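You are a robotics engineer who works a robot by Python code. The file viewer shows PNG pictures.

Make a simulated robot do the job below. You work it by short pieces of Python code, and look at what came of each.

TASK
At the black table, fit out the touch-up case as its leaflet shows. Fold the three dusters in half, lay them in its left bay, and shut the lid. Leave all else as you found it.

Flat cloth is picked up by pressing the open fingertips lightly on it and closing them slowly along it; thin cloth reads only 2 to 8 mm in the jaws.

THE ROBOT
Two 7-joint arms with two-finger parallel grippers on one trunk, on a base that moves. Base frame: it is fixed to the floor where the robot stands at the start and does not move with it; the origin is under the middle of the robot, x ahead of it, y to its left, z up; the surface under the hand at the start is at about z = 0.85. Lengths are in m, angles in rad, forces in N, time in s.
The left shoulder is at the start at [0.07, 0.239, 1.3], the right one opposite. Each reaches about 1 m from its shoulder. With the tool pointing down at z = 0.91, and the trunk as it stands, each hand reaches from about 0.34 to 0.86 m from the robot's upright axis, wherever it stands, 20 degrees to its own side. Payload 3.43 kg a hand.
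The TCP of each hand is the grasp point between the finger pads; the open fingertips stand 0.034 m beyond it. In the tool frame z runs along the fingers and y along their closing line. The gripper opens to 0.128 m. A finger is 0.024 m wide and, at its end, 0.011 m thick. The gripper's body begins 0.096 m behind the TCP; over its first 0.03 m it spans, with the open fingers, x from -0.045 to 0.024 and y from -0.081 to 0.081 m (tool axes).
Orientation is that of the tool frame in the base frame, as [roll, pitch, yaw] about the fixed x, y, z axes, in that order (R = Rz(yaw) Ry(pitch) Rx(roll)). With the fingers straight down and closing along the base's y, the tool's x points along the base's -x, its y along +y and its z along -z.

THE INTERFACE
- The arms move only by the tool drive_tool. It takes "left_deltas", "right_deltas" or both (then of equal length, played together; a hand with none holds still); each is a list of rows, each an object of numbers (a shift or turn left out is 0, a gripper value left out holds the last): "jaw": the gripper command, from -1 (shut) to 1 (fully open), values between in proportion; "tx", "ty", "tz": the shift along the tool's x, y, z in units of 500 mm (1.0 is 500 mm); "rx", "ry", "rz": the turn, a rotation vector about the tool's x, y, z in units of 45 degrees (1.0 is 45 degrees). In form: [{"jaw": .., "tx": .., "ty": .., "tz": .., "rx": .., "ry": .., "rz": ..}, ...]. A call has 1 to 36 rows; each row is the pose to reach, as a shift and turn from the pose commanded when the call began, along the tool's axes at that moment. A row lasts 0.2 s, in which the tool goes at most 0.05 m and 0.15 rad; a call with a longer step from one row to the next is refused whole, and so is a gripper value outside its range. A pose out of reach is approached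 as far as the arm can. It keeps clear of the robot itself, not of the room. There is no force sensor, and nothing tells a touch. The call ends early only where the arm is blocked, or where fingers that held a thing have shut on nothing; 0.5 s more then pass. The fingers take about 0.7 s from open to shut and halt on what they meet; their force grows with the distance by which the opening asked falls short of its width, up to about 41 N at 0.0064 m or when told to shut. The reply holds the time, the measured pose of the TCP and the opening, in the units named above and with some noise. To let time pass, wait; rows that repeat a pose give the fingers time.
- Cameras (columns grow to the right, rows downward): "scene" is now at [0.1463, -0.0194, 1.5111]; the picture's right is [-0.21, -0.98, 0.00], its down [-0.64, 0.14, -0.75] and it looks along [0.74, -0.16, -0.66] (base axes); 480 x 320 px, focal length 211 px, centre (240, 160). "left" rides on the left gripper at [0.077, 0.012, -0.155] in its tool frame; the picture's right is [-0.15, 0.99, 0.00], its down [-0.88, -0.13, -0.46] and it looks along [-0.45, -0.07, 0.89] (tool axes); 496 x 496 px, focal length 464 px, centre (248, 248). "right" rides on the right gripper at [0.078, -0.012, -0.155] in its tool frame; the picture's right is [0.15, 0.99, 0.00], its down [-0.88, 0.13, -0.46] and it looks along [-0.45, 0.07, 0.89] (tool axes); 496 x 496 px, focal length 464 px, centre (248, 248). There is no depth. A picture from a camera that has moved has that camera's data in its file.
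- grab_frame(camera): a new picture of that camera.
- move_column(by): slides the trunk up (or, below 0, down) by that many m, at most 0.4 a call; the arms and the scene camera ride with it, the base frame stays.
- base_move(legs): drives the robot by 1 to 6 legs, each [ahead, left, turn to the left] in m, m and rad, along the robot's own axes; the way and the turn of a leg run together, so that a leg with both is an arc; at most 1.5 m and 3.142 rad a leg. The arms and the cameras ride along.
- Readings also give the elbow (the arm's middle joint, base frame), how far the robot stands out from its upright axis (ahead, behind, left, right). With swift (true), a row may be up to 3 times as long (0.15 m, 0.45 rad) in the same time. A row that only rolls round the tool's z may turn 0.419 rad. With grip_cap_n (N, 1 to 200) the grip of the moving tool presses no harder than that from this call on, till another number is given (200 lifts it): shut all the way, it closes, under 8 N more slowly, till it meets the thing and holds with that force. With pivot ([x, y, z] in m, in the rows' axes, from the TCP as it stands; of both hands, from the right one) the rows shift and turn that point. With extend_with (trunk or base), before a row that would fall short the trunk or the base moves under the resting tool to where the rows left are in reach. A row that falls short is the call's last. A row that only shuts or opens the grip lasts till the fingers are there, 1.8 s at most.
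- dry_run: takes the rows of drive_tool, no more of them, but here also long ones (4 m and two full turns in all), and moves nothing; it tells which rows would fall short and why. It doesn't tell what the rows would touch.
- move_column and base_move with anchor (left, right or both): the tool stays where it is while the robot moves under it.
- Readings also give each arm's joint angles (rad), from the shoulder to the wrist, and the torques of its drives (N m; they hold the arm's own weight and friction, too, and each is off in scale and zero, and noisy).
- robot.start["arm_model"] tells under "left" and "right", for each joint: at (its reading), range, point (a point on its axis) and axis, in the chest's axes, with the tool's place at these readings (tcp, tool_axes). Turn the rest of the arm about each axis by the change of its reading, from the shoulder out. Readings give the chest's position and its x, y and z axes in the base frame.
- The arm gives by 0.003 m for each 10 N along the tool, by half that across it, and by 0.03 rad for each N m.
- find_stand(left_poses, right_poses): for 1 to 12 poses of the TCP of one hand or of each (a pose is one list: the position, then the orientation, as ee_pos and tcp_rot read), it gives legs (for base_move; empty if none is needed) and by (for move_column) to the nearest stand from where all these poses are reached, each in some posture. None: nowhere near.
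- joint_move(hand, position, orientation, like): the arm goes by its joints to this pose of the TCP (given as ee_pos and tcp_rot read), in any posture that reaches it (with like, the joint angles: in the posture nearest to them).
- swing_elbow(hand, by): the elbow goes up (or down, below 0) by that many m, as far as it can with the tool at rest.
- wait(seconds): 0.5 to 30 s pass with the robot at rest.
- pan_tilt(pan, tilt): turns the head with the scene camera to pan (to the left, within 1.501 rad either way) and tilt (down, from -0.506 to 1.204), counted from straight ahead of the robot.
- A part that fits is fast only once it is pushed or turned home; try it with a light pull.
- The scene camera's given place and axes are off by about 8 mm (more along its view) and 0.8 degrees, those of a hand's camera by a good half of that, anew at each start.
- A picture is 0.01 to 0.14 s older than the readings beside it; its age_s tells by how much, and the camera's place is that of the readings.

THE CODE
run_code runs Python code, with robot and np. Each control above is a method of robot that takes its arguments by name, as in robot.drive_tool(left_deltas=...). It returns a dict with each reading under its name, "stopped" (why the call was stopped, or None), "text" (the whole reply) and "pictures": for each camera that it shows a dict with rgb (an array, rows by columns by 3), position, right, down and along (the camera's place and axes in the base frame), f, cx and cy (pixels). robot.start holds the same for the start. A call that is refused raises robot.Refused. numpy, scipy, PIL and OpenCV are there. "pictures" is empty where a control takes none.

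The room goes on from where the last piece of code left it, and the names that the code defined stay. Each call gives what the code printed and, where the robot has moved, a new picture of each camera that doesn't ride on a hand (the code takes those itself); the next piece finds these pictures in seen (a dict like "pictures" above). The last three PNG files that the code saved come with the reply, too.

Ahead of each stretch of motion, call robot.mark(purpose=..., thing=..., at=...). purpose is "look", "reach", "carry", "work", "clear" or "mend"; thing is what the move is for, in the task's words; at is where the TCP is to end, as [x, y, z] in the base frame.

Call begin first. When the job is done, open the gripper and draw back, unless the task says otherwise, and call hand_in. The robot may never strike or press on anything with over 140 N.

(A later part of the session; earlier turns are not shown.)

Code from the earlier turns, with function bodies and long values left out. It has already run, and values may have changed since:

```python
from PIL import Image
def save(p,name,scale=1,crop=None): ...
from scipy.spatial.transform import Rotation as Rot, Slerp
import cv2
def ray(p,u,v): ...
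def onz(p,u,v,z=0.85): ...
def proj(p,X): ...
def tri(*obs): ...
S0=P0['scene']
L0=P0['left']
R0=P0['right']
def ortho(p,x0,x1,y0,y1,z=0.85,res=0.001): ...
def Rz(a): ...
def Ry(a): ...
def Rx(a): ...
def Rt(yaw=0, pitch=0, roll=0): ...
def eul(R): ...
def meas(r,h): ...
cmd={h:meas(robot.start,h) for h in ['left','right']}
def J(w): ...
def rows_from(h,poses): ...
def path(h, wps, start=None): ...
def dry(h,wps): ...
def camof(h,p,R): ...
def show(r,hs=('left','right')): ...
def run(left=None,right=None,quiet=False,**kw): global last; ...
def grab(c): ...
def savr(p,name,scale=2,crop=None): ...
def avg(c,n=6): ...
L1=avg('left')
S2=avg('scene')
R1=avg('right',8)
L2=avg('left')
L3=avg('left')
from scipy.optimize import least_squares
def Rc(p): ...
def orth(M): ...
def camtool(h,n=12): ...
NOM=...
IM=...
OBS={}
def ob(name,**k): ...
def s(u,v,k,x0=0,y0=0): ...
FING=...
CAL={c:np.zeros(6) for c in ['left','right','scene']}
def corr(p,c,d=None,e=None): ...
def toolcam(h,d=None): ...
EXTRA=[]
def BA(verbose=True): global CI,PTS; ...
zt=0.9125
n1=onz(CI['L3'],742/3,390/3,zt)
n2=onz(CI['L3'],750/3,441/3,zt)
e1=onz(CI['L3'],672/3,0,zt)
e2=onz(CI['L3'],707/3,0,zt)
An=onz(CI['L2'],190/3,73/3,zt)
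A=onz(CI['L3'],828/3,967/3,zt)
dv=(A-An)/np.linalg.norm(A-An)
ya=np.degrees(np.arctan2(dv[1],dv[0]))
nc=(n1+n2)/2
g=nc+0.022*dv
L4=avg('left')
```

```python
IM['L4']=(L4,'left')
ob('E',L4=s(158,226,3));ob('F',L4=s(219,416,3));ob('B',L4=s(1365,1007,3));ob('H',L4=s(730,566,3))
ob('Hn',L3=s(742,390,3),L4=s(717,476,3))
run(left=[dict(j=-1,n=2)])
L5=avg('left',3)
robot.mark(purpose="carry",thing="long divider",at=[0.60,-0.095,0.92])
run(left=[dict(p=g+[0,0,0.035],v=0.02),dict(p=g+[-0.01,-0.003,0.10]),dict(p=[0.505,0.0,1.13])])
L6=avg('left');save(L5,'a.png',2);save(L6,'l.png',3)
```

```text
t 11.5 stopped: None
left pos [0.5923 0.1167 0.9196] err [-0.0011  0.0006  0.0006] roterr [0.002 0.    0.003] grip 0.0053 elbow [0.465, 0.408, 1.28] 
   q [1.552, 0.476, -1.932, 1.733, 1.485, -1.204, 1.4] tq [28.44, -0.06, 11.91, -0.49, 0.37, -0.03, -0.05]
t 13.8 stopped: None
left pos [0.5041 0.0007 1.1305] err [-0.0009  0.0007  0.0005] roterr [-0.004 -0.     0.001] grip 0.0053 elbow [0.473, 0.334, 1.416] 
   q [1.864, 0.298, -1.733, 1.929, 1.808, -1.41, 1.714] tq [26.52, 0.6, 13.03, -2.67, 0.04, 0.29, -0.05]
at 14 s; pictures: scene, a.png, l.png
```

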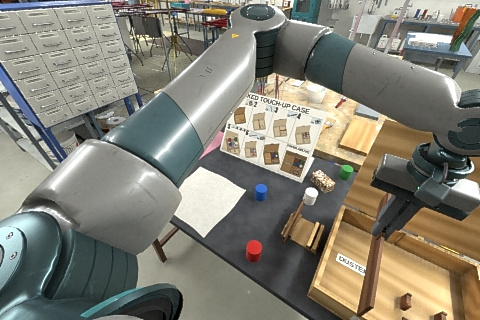

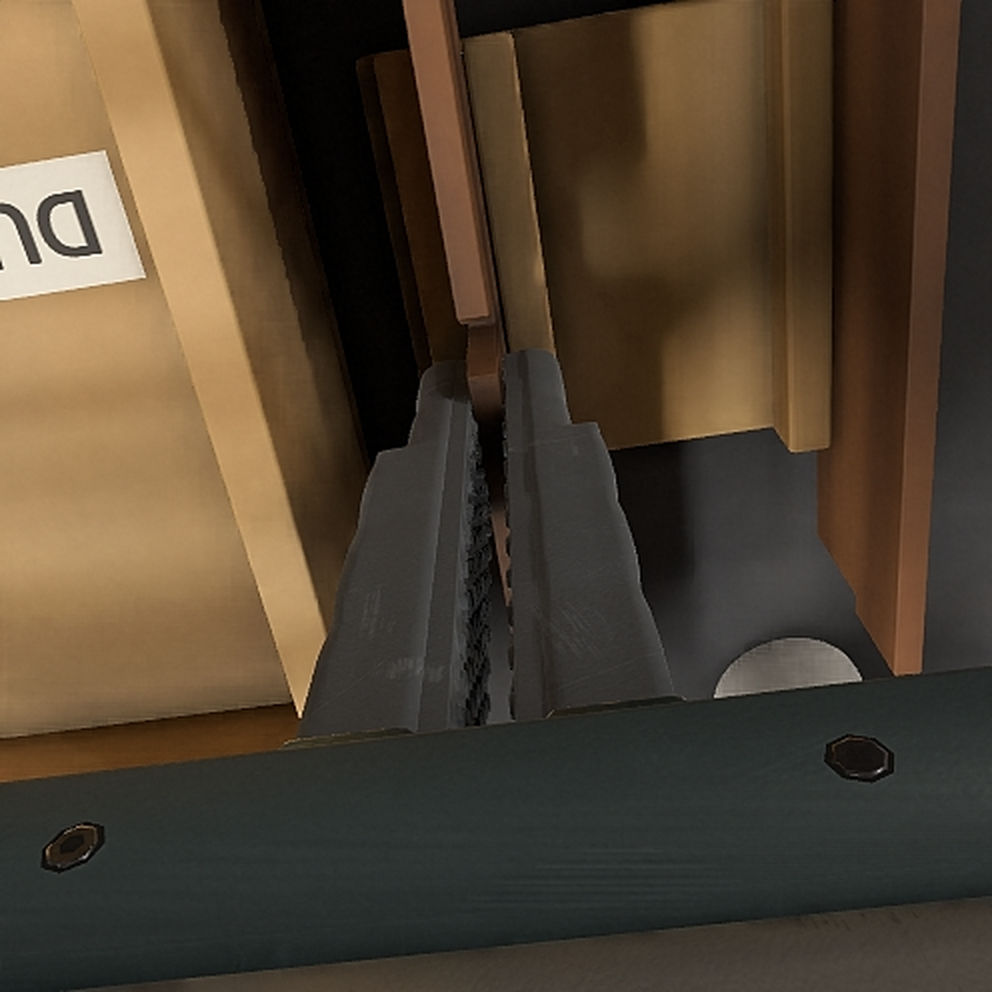

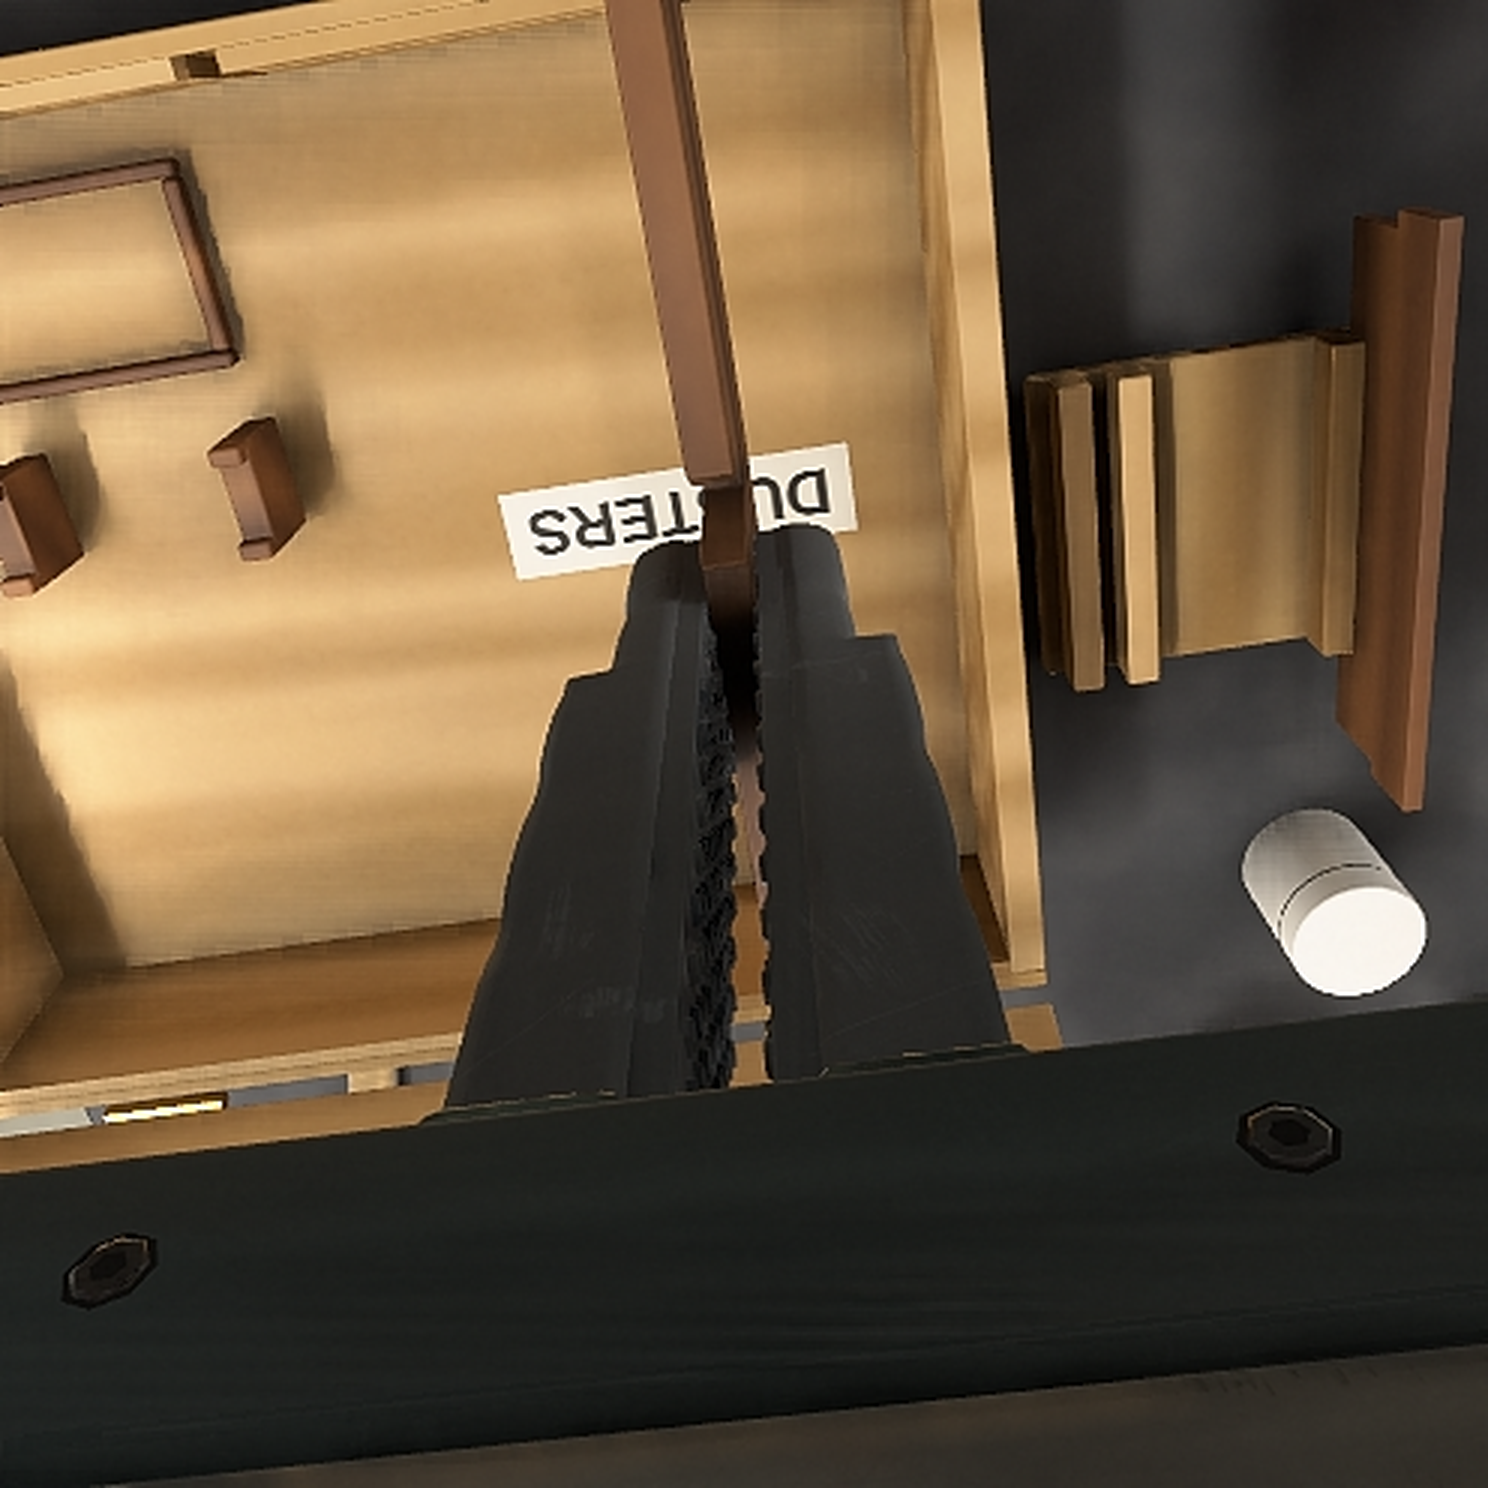

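```python
def mont(items,name,half=20,k=10,cols=4):
    tiles=[]
    for p,u,v in items:
        x0=int(round(u))-half;y0=int(round(v))-half
        im=Image.fromarray(np.asarray(p['rgb']).clip(0,255).astype(np.uint8)).crop((x0,y0,x0+2*half,y0+2*half)).resize((2*half*k,2*half*k),Image.BICUBIC)
        a=np.array(im);cv2.putText(a,f'{x0},{y0}',(5,20),0,0.6,(0,255,255),1);tiles.append(a)
    while len(tiles)%cols: tiles.append(np.zeros_like(tiles[0]))
    Image.fromarray(np.vstack([np.hstack(tiles[i:i+cols]) for i in range(0,len(tiles),cols)])).save(name)
mont([(R1,160+937/5,342/5),(R1,160+817/5,1450/5),(R1,160+170/5,950/5),(L6,65,22),(R1,160+110/5,290/5),(R1,160+160/5,1465/5),(R1,160+420/5,1487/5),(L6,54,370)],'a.png',half=20,k=10)
R2=avg('right');save(R2,'r.png',3)
```

```text
at 14 s; pictures: a.png, r.png
```

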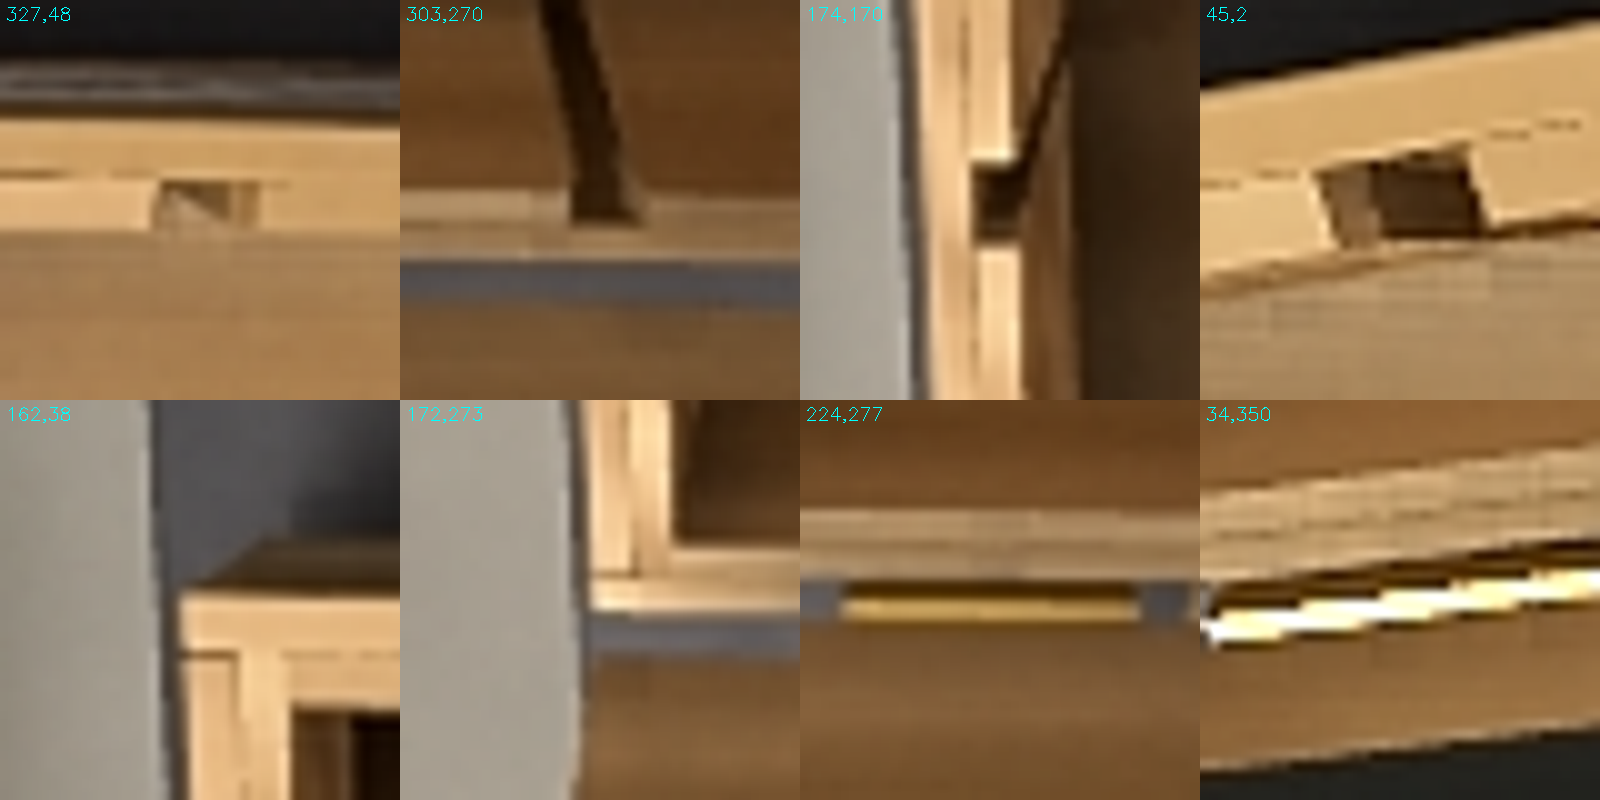

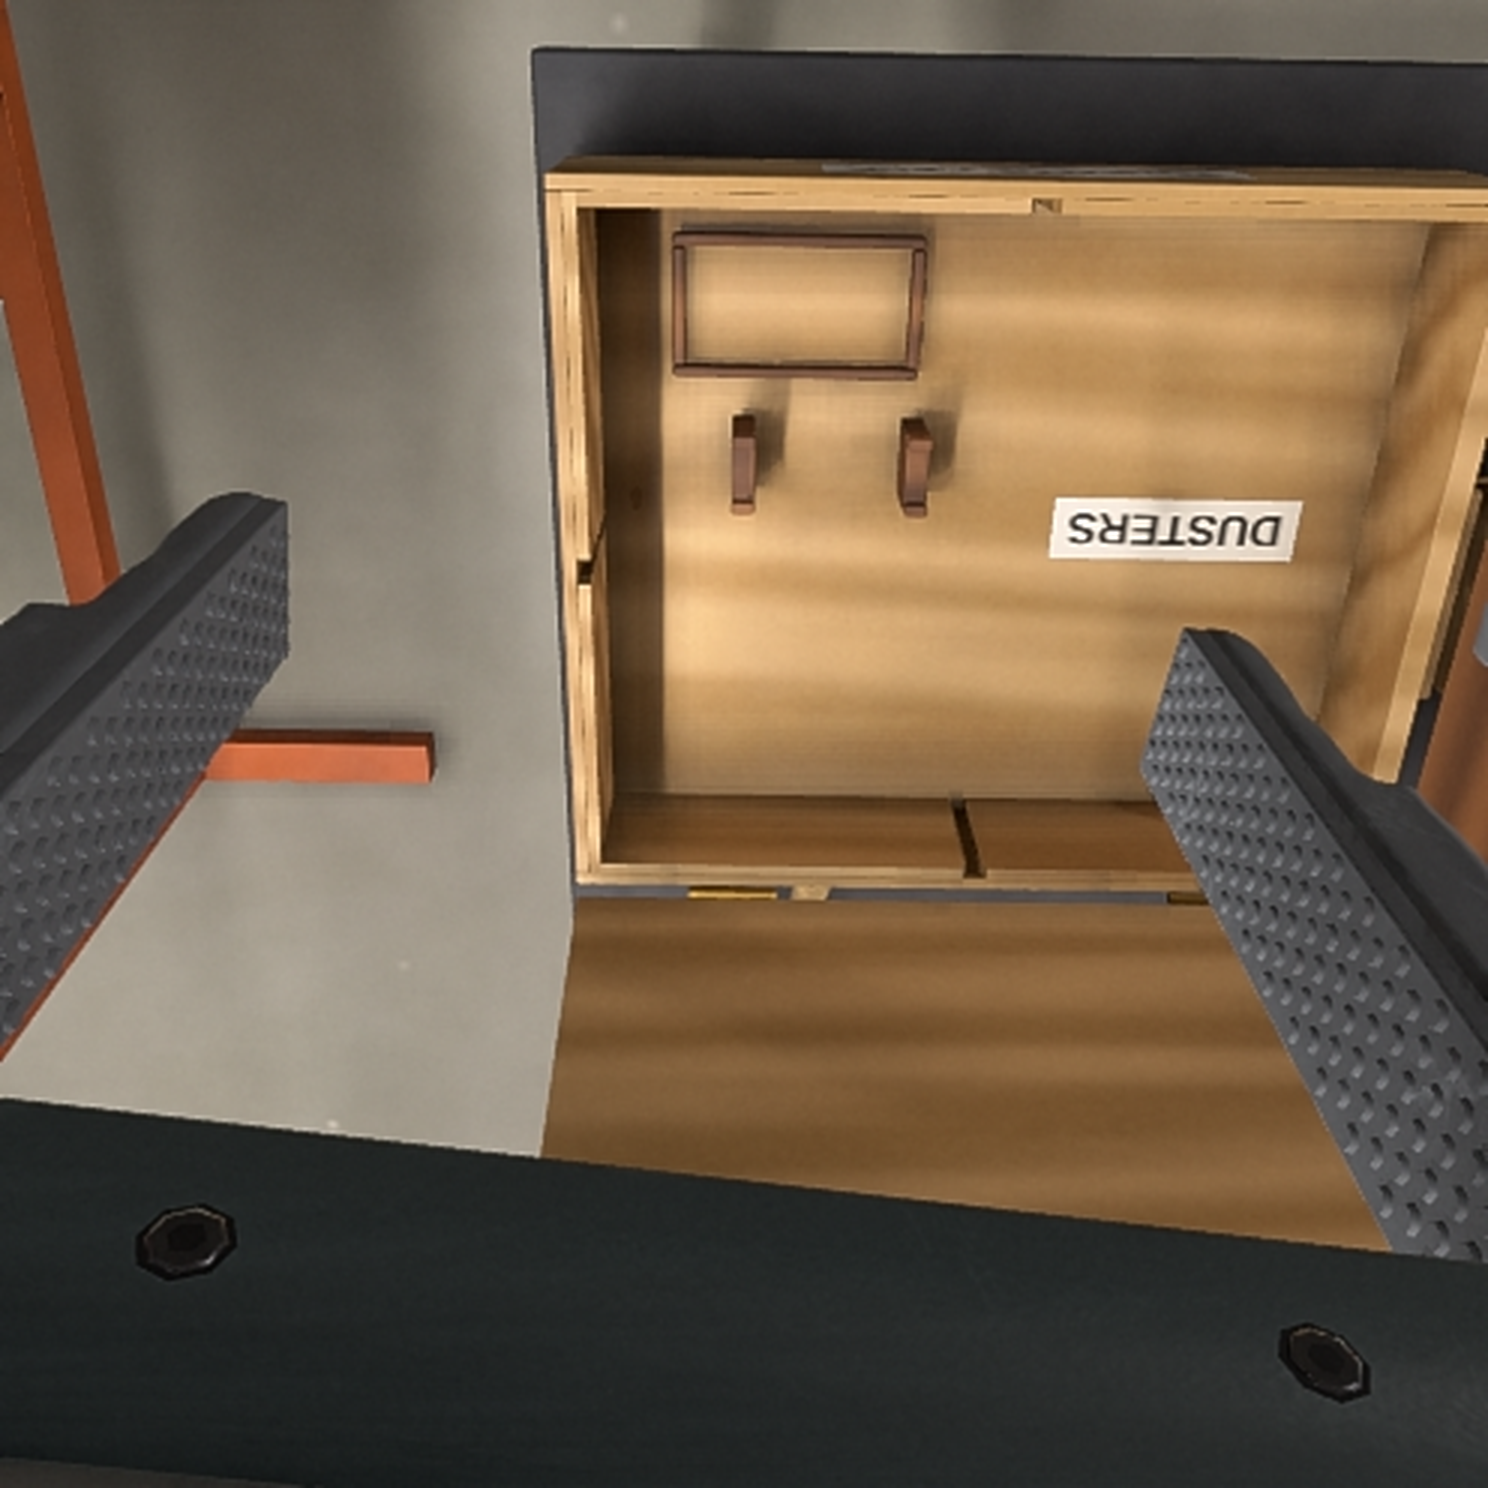

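```python
IM['L6']=(L6,'left')
ob('fs1',L6=(45+11.5,2+17.2),R1=(327+15.5,48+18.0));ob('fs2',L6=(45+26.8,2+14.3),R1=(327+26.0,48+18.2))
ob('lab3',L6=s(498,495,3));ob('lab4',L6=s(517,580,3));ob('E',L6=s(847,443,3));ob('F',L6=s(858,528,3))
ob('cBL',L6=s(1047,985,3));ob('B',L6=s(1412,810,3));ob('white',L6=s(1359,941,3))
ob('Bn',L6=s(1451,215,3),L2=s(522,248,3))
ob('hR1',L6=(35.0,350+22.0),R1=(224+4.2,277+20.5));ob('hR2',L6=s(222,1103,3),R1=(224+34,277+20.5))
ob('flBR',L6=s(63,973,3),R1=s(217,1322,5,160))
ob('rest1n',L6=s(226,453,3),R1=s(726,736,5,160));ob('rest1f',L6=s(257,550,3),R1=s(721,849,5,160))
ob('cFR',R1=(162+18.0,38+19.6));ob('cBR',R1=(172+19.2,273+21.3))
for n in ['leafBL','An','red']: OBS.pop(n,None)
def casecon(C,X):
    z=X['cBL'][2];r=[(X[n][2]-z)/0.0002 for n in ['cFR','cBR','fs1','fs2']]
    r+=[(X[n][2]-X['E'][2])/0.0002 for n in ['F','lab3','lab4']]
    a=X['cBR']-X['cFR'];b=X['cBL']-X['cBR'];r.append(a@b/np.linalg.norm(a)/np.linalg.norm(b)/0.001)
    r+=[(X[n][2]-X['B'][2])/0.0003 for n in ['Bn']]
    return r
EXTRA[:]=[casecon]
BA()
ZT=PTS['cBL'][2]
cR=CI['R1']
bs=[onz(cR,303+17.0,270+22.3,ZT),onz(cR,303+24.6,270+22.6,ZT)];print('back slot',bs,np.linalg.norm(bs[0]-bs[1]))
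fs=[PTS['fs1'],PTS['fs2']];print('front',fs,np.linalg.norm(fs[0]-fs[1]))
rs=[onz(cR,174+17.2,170+16.2,ZT),onz(cR,174+17.4,170+24.6,ZT)];print('right',rs,np.linalg.norm(rs[0]-rs[1]))
b=np.mean(bs,0);f_=np.mean(fs,0);print(b,f_,np.linalg.norm(b-f_),(b+f_)/2,np.degrees(np.arctan2(*(b-f_)[[1,0]])))
a=PTS['cBR']-PTS['cFR'];print(np.linalg.norm(a),np.degrees(np.arctan2(a[1],a[0])));a=PTS['cBL']-PTS['cBR'];print(np.linalg.norm(a),np.degrees(np.arctan2(-a[0],a[1])))
tc=toolcam('left')
# held divider in tool frame: top at z_tool ~ +0.007
for uv in [(710,476),(723,566),(605,0),(660,0),(688,478),(732,474)]:
    print(uv,onz(tc,uv[0]/3,uv[1]/3,0.0071))
```

```text
fing left [ 0.2476 -0.2222]
fing left [0.3921 0.1813]
fing left [-0.1752 -0.3082]
fing left [-0.2753  0.7498]
fing right [ 0.0477 -0.1626]
fing right [ 0.1419 -0.2527]
fing right [0.0256 1.2679]
fing right [-0.1803 -0.5762]
{'left': array([-0.0006,  0.004 ,  0.0026,  0.0087,  0.002 ,  0.0038]), 'right': array([ 0.0019, -0.0024,  0.0015, -0.0044, -0.0008,  0.0018]), 'scene': array([ 0.001 , -0.0004,  0.0111,  0.0153,  0.008 , -0.0018])} [0.0118 0.0332] 32.62902000392989
A [0.7137 0.1323 0.9119]
B [0.6471 0.2042 0.9119]
cBL [0.6992 0.0922 0.9259]
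D [0.77  0.267 0.852]
E [0.5408 0.0329 0.8614]
F [0.5684 0.0363 0.8614]
white [0.7022 0.2012 0.9023]
H [0.5771 0.1144 0.9119]
lab3 [ 0.5546 -0.0763  0.8614]
lab4 [ 0.5825 -0.073   0.8614]
cFR [ 0.4468 -0.304   0.9259]
cBR [ 0.7451 -0.2658  0.9259]
blue [0.5923 0.3528 0.9032]
green [0.921  0.1472 0.9063]
leafTR [0.9151 0.2925 1.1143]
Hn [0.5672 0.113  0.907 ]
fs1 [ 0.4301 -0.1296  0.9259]
fs2 [ 0.4286 -0.1186  0.9259]
Bn [0.4743 0.1814 0.9119]
hR1 [ 0.741  -0.2152  0.9289]
hR2 [ 0.7349 -0.1749  0.9305]
flBR [ 0.7317 -0.256   0.8613]
rest1n [ 0.5311 -0.1467  0.8928]
rest1f [ 0.5594 -0.1424  0.8946]
back slot [array([ 0.7166, -0.0922,  0.9259]), array([ 0.7156, -0.0818,  0.9259])] 0.01041624020714112
front [array([ 0.4301, -0.1296,  0.9259]), array([ 0.4286, -0.1186,  0.9259])] 0.011137106134551836
right [array([ 0.5898, -0.2794,  0.9259]), array([ 0.6005, -0.2783,  0.9259])] 0.010840252767694125
[ 0.7161 -0.087   0.9259] [ 0.4294 -0.1241  0.9259] 0.2891122238833575 [ 0.5728 -0.1055  0.9259] 7.374902740794476
0.3007186437752991 7.2953756443953
0.36090991849585535 7.29417066142205
(710, 476) [0.0276 0.0001 0.0071]
(723, 566) [ 0.0163 -0.0002  0.0071]
(605, 0) [ 0.0785 -0.0026  0.0071]
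(660, 0) [0.0776 0.003  0.0071]
(688, 478) [ 0.0278 -0.0026  0.0071]
(732, 474) [0.0275 0.0027 0.0071]
at 14 s; pictures: none, as the robot has not moved
```

```python
CY=7.31;CC=np.array([0.5729,-0.1057,0]);ex=Rz(CY)[:,0];ey=Rz(CY)[:,1];ez=np.array([0,0,1.])
def C(a,b,z): return CC+a*ex+b*ey+z*ez
def toC(X): return (np.asarray(X)-CC)@Rz(CY)
def onplane(p,u,v,P_,n):
    o,d=ray(p,u,v);return o+d*((np.asarray(P_)-o)@n)/(d@n)
side=PTS['H']+0.003*ey
for uv in [(548,882),(303,62),(198,72),(494,967),(405,565)]: print(toC(onplane(CI['L2'],uv[0]/3,uv[1]/3,side,ey)))
side=PTS['B']-0.003*ey
for uv in [(1338,718),(1353,217),(1398,222),(1400,209),(1440,215),(1404,811),(1371,772),(1369,760)]: print('short',toC(onplane(CI['L6'],uv[0]/3,uv[1]/3,side,ey)))
def toolpose(h,p):
    t,R=NOM[h];Rt_=orth(Rc(p))@R.T;return np.array(p['position'])-Rt_@t,Rt_
print(toolpose('left',L5),toolpose('left',L6),toolpose('left',L4))
```

```text
[0.1693 0.2208 0.8583]
[-0.1172  0.2208  0.8588]
[-0.1174  0.2208  0.9128]
[0.1696 0.2208 0.9117]
[0.0286 0.2208 0.8883]
short [0.1059 0.295  0.8598]
short [-0.0557  0.295   0.8559]
short [-0.0576  0.295   0.8864]
short [-0.061   0.295   0.8872]
short [-0.0619  0.295   0.9109]
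short [0.1123 0.295  0.9128]
short [0.1119 0.295  0.8879]
short [0.1085 0.295  0.8859]
(array([0.5925, 0.1161, 0.9201]), array([[-0.9924, -0.1234,  0.0016],
       [-0.1234,  0.9924, -0.0036],
       [-0.0011, -0.0037, -1.    ]])) (array([0.5044, 0.0001, 1.1309]), array([[-0.9922, -0.1245, -0.0009],
       [-0.1245,  0.9922,  0.0023],
       [ 0.0007,  0.0024, -1.    ]])) (array([0.5929, 0.1161, 0.9196]), array([[-0.9924, -0.1231, -0.0032],
       [-0.1231,  0.9924,  0.0025],
       [ 0.0028,  0.0029, -1.    ]]))
at 14 s; pictures: none, as the robot has not moved
```

```python
hov=C(0.022,0,0.994)
robot.mark(purpose="carry",thing="long divider",at=C(0.022,0,0.923).tolist())
run(left=[dict(p=hov+[0.0007,-0.0004,0.02],R=Rt(CY)),dict(p=hov+[0.0007,-0.0004,0],n=2)])
L7=avg('left',10);R3=avg('right',8)
tp,tR=toolpose('left',L7);print(toC(tp),Rot.from_matrix(Rt(CY).T@tR).as_rotvec())
save(R3,'r.png',4,(200,0,496,330));save(L7,'l.png',2)
```

```text
t 16.1 stopped: None
left pos [ 0.5946 -0.1033  0.9944] err [-0.0008  0.      0.0004] roterr [-0.004 -0.     0.004] grip 0.0053 elbow [0.498, 0.212, 1.317] 
   q [1.632, 0.01, -1.847, 1.421, 1.67, -1.311, 1.515] tq [30.15, 0.77, 12.93, -1.48, -0.06, 0.26, -0.04]
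[ 0.0221 -0.001   0.9949] [-0.0027 -0.0006  0.0033]
at 16 s; pictures: scene, r.png, l.png
```

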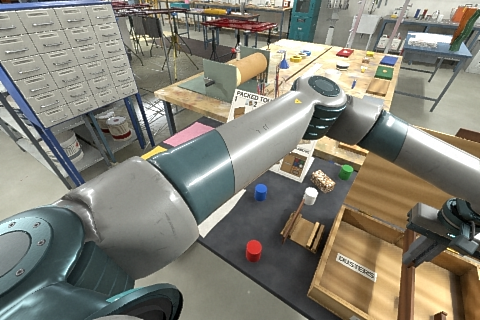

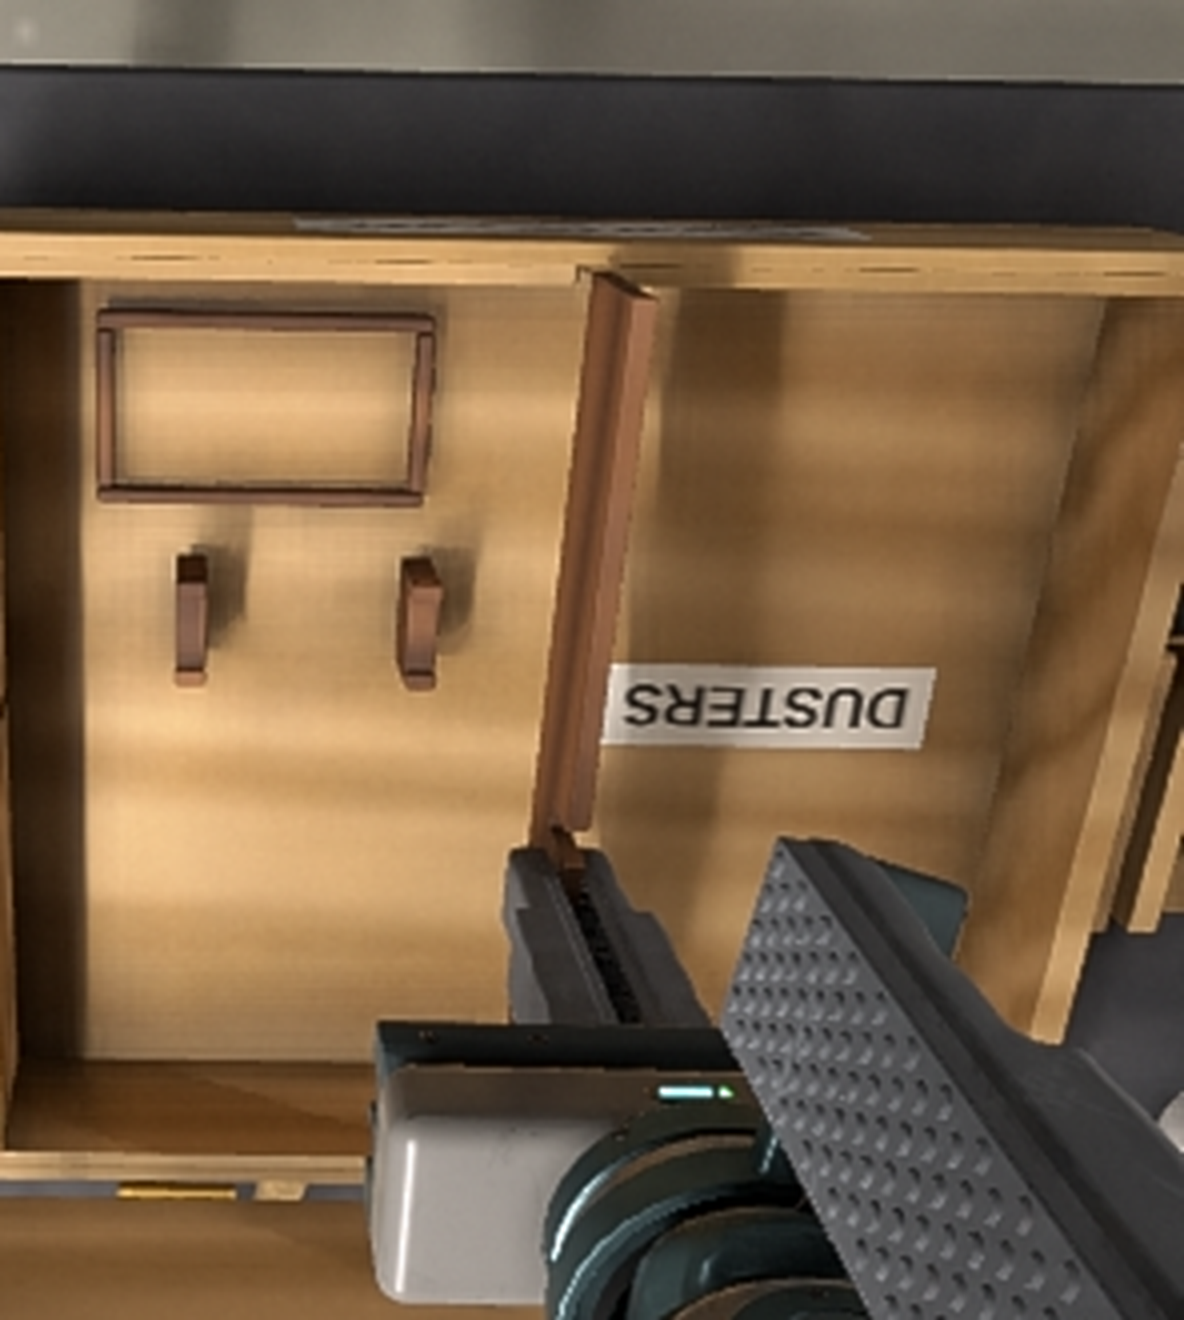

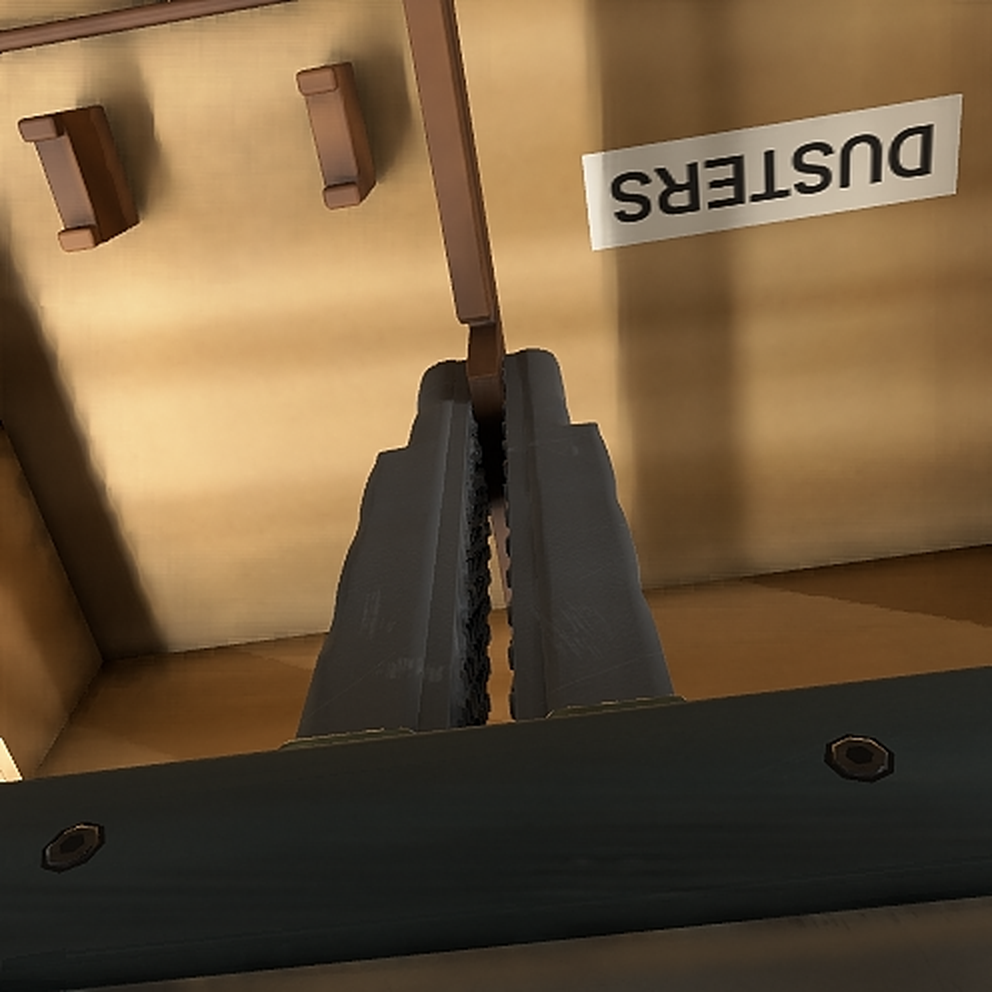

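```python
IM['L7']=(L7,'left');IM['R3']=(R3,'right')
ob('lab3',L7=s(582,155,2));ob('lab4',L7=s(594,250,2));ob('E',L7=s(962,95,2),R3=s(936,669,4,200));ob('F',L7=s(956,193,2),R3=s(921,749,4,200))
ob('flBR',L7=s(103,659,2));ob('rest1n',L7=s(318,81,2),R3=s(424,594,4,200));ob('rest1f',L7=s(341,197,2),R3=s(420,683,4,200))
ob('rest2n',L7=s(41,128,2),R3=s(191,591,4,200),R1=s(434,736,5,160));ob('rest2f',L7=s(78,240,2),R3=s(190,679,4,200),R1=s(431,845,5,160),L6=s(14,586,3))
ob('fs1',R3=s(577,266,4,200));ob('hR1',R3=s(117,1191,4,200));ob('hR2',R3=s(236,1192,4,200))
BA(False)
for n in ['fs1','fs2','cBL','cFR','cBR','E','lab3','rest1n','rest1f','rest2n','rest2f']: print(n,toC(PTS[n]))
c=CI['R3']
print('bottom corner',toC(onz(c,200+596/4,272/4,0.9331)),'top',toC(onz(c,200+636/4,295/4,0.9871)),toC(onz(c,200+658/4,297/4,0.9871)))
print('notch near',toC(onz(c,200+566/4,829/4,0.9871)),toC(onz(c,200+589/4,830/4,0.9871)))
print('L7',toC(onz(CI['L7'],710/3,476/3,0.9875)),toC(onz(CI['L7'],723/3,566/3,0.9875)),toC(onz(CI['L7'],632/3,0,0.9875)))
mont([(R3,352,72)],'a.png',half=20,k=20,cols=1)
```

```text
fs1 [-0.1444 -0.0056  0.9255]
fs2 [-0.1445  0.0054  0.9255]
cBL [0.1508 0.1804 0.9255]
cFR [-0.1502 -0.1809  0.9255]
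cBR [ 0.1508 -0.181   0.9255]
E [-0.0139  0.1414  0.8605]
lab3 [-0.0141  0.0313  0.8605]
rest1n [-0.046  -0.0356  0.8916]
rest1f [-0.0176 -0.0354  0.8939]
rest2n [-0.046  -0.1079  0.8942]
rest2f [-0.0178 -0.1082  0.8947]
bottom corner [-0.144  -0.0017  0.9331] top [-0.1446 -0.0026  0.9871] [-0.1442  0.0028  0.9871]
notch near [-0.0062 -0.0044  0.9871] [-0.0061  0.0019  0.9871]
L7 [-0.0059 -0.0007  0.9875] [ 0.0055 -0.001   0.9875] [-0.0565 -0.0005  0.9875]
at 16 s; pictures: a.png
```

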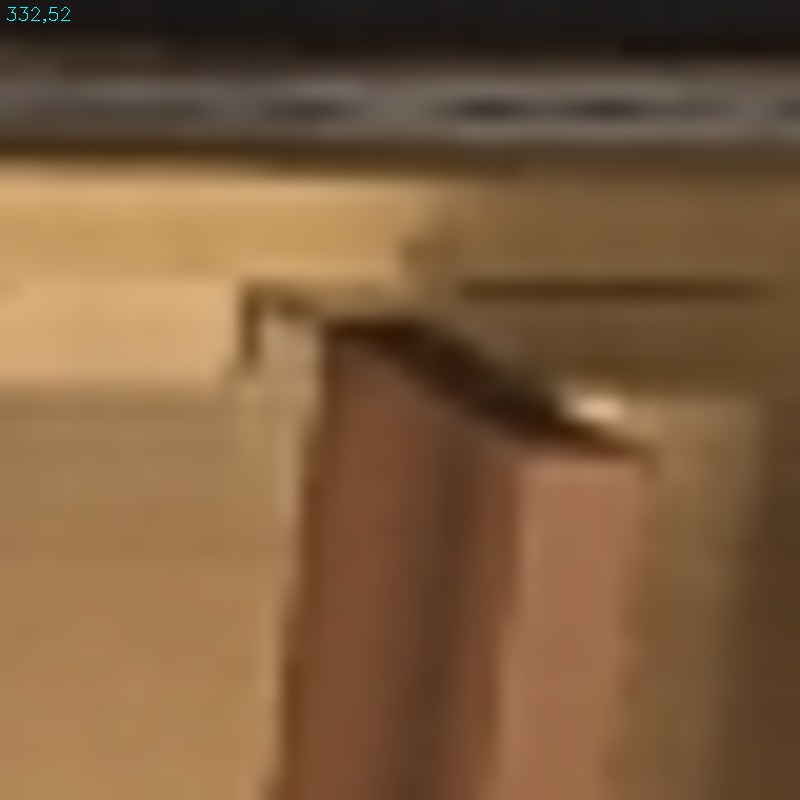

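```python
p1=cmd['left'][0]+0.0005*ex+0.0007*ey
run(left=[dict(p=p1-[0,0,0.003],R=Rt(CY+0.28)),dict(p=p1-[0,0,0.018],v=0.005)])
L8=avg('left',6);R4=avg('right',6)
tp,tR=toolpose('left',L8);print(toC(tp),Rot.from_matrix(Rt(CY).T@tR).as_rotvec())
mont([(R4,352,72)],'a.png',half=20,k=20,cols=1);save(L8,'l.png',2)
```

```text
t 17.6 stopped: None
left pos [ 0.5948 -0.1024  0.9773] err [-0.001   0.0001  0.0013] roterr [-0.002 -0.     0.002] grip 0.0053 elbow [0.499, 0.212, 1.306] 
   q [1.606, 0.01, -1.857, 1.415, 1.648, -1.295, 1.522] tq [29.71, 1.04, 11.22, -0.87, -0.05, -0.42, 0.03]
[ 0.0222 -0.0002  0.9776] [-0.0012 -0.0005 -0.0035]
at 18 s; pictures: scene, a.png, l.png
```

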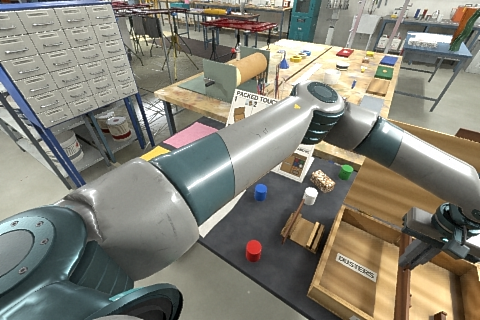

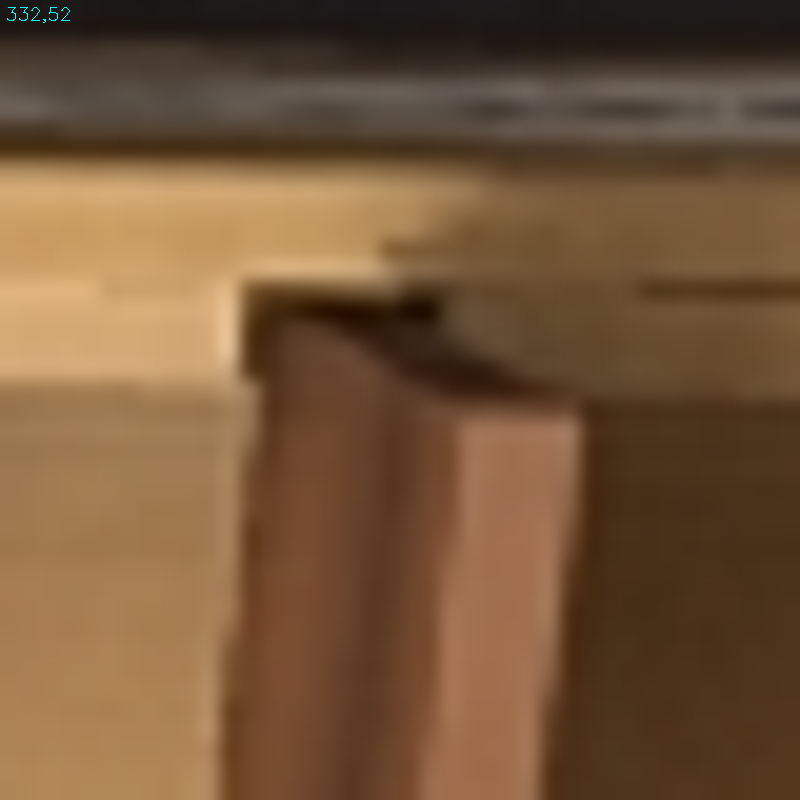

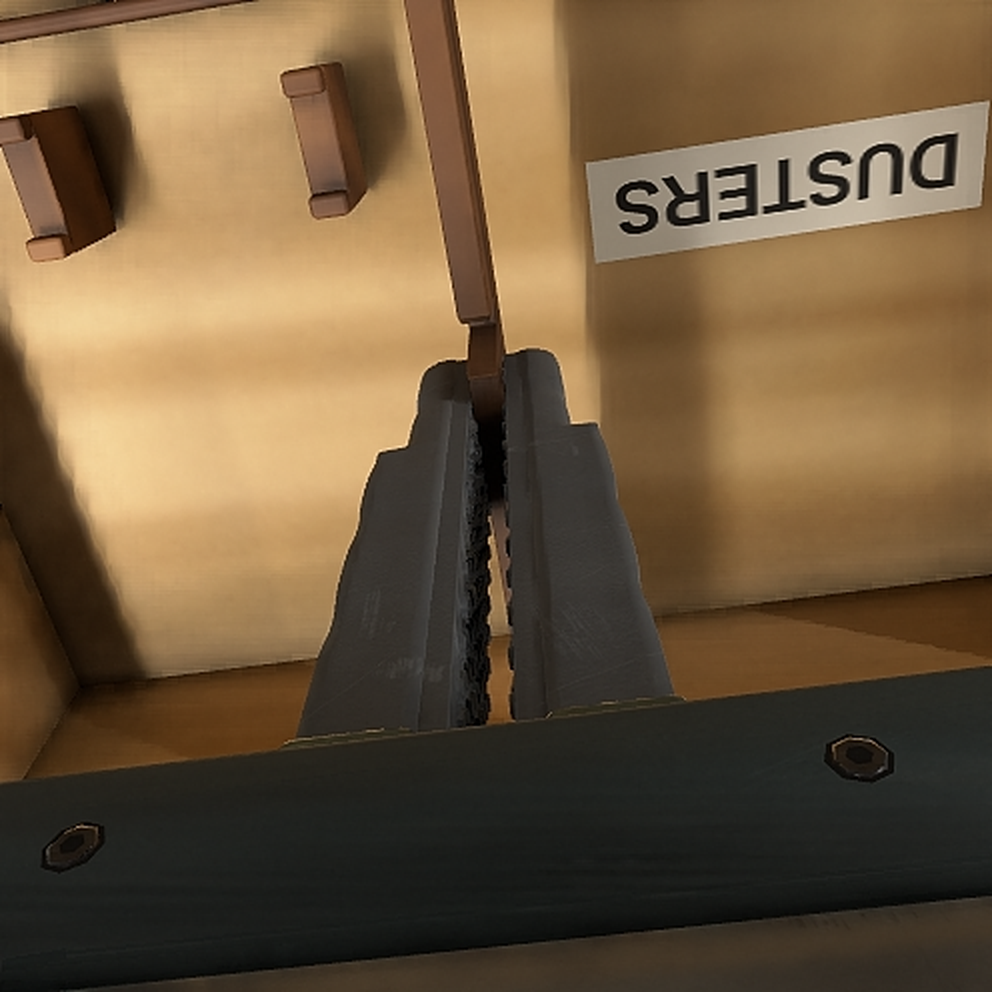

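```python
p2=cmd['left'][0].copy();p2[2]=0.9195
run(left=[dict(p=p2+[0,0,0.008],R=Rt(CY+0.12),v=0.012),dict(p=p2,v=0.004)])
L9=avg('left',6);R5=avg('right',6)
tp,tR=toolpose('left',L9);print(toC(tp),Rot.from_matrix(Rt(CY).T@tR).as_rotvec())
save(R5,'r.png',4,(200,0,496,330));save(L9,'l.png',2)
```

```text
t 19.4 stopped: None
left pos [ 0.5947 -0.1023  0.9225] err [-0.0011  0.0002  0.003 ] roterr [-0.     0.002 -0.001] grip 0.0053 elbow [0.497, 0.206, 1.271] 
   q [1.524, -0.007, -1.904, 1.367, 1.588, -1.234, 1.51] tq [27.47, -0.47, 9.69, -1.66, 0.14, -0.71, -0.13]
[ 0.0222 -0.      0.9229] [ 0.0007  0.0011 -0.0032]
at 19 s; pictures: scene, r.png, l.png
```

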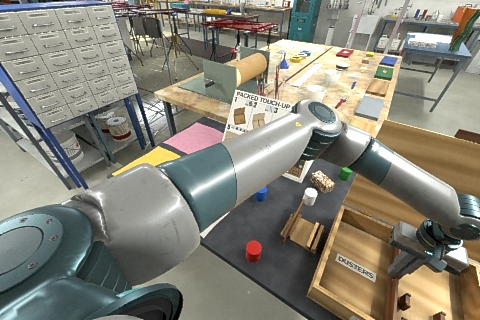

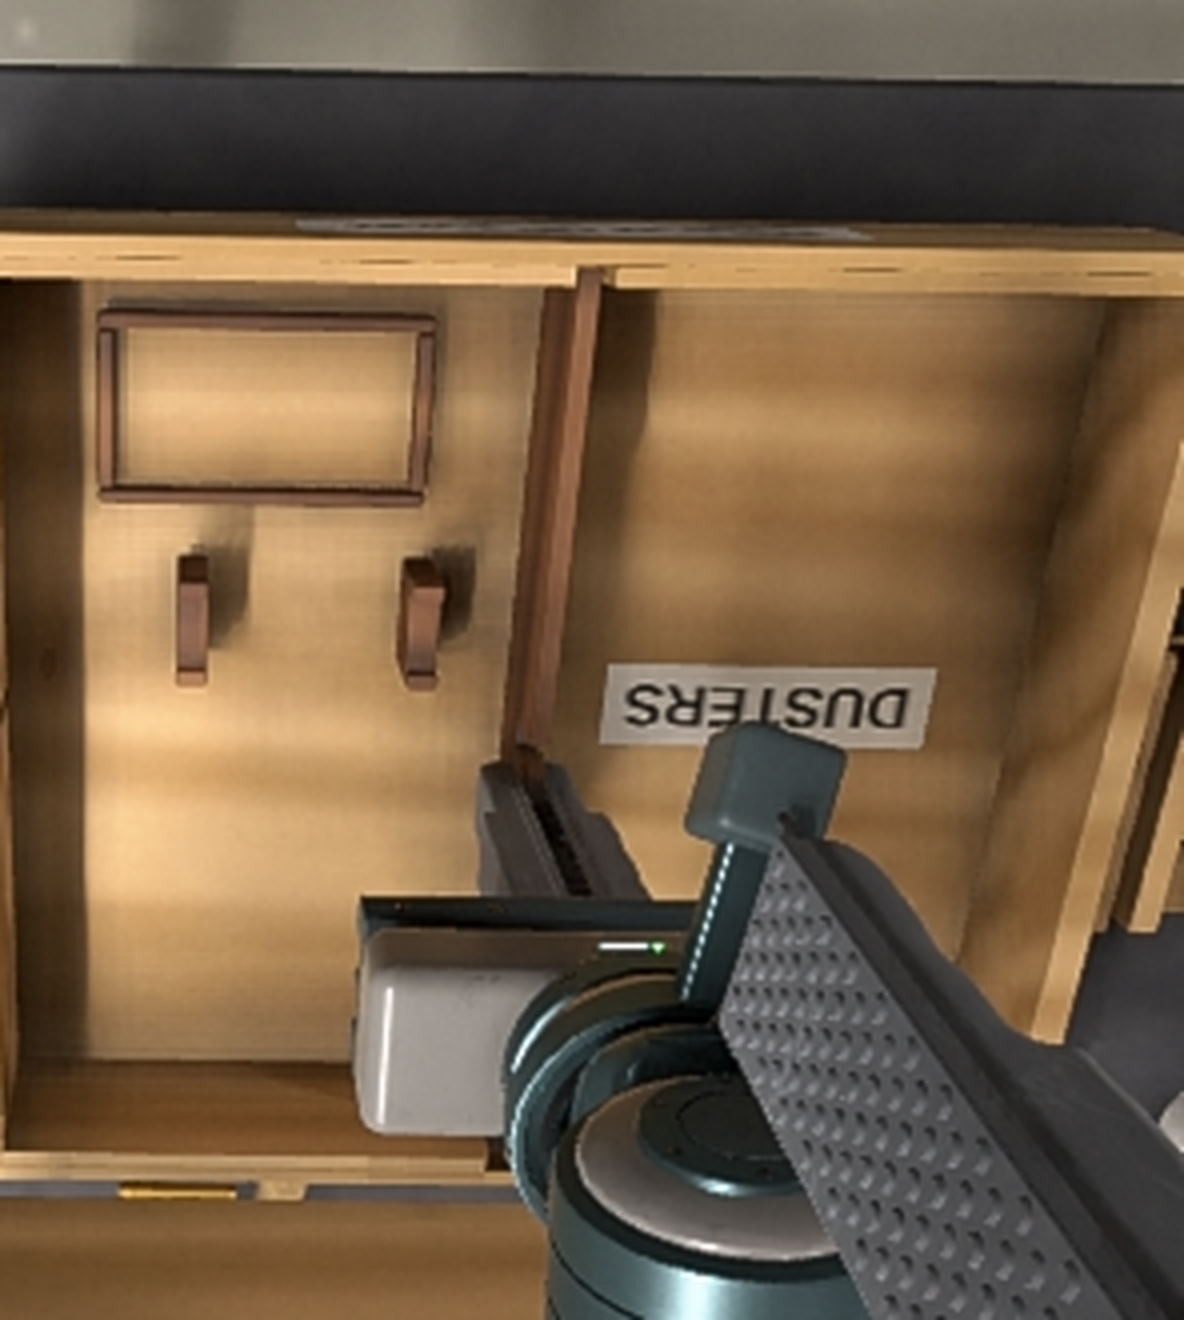

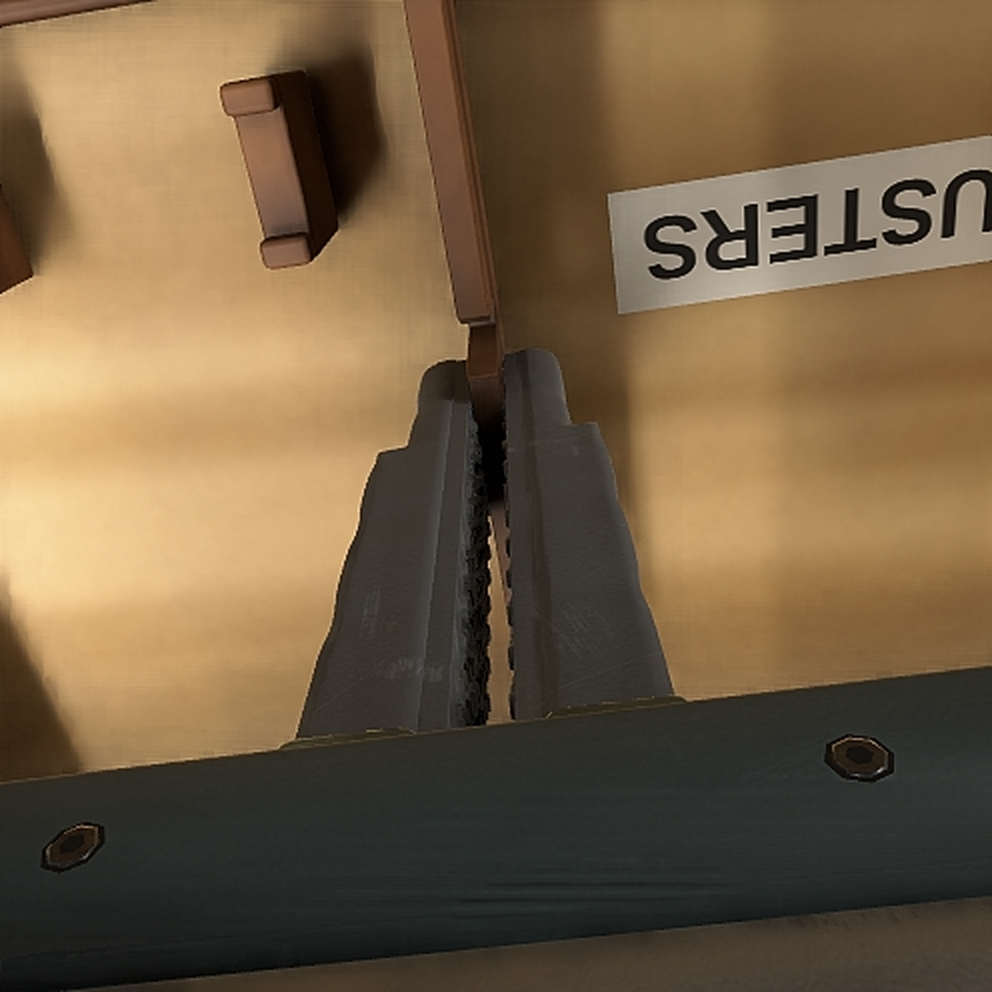

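```python
robot.mark(purpose="work",thing="long divider",at=C(0.022,0,0.922).tolist())
p2[2]=0.915
run(left=[dict(p=p2,n=2)])
print(toC(toolpose('left',avg('left',6))[0]))
p2[2]=0.9255
run(left=[dict(p=p2,n=2)])
L9=avg('left',6);print(toC(toolpose('left',L9)[0]));save(L9,'l.png',2)
```

```text
t 20.0 stopped: None
left pos [ 0.5947 -0.1023  0.9225] err [-0.0011  0.0002  0.0075] roterr [-0.     0.002 -0.001] grip 0.0053 elbow [0.497, 0.205, 1.27] 
   q [1.52, -0.009, -1.902, 1.36, 1.588, -1.236, 1.504] tq [22.96, -0.07, 6.0, -1.71, -0.15, -0.2, -0.07]
[ 0.0222 -0.      0.9229]
t 21.0 stopped: None
left pos [ 0.5945 -0.1024  0.9259] err [-0.0013  0.0001  0.0004] roterr [-0.     0.002 -0.001] grip 0.0053 elbow [0.497, 0.206, 1.273] 
   q [1.525, -0.005, -1.897, 1.372, 1.588, -1.241, 1.511] tq [30.7, -0.19, 12.64, -1.54, 0.18, -0.68, -0.1]
[ 0.0219 -0.      0.9264]
at 21 s; pictures: scene, l.png
```

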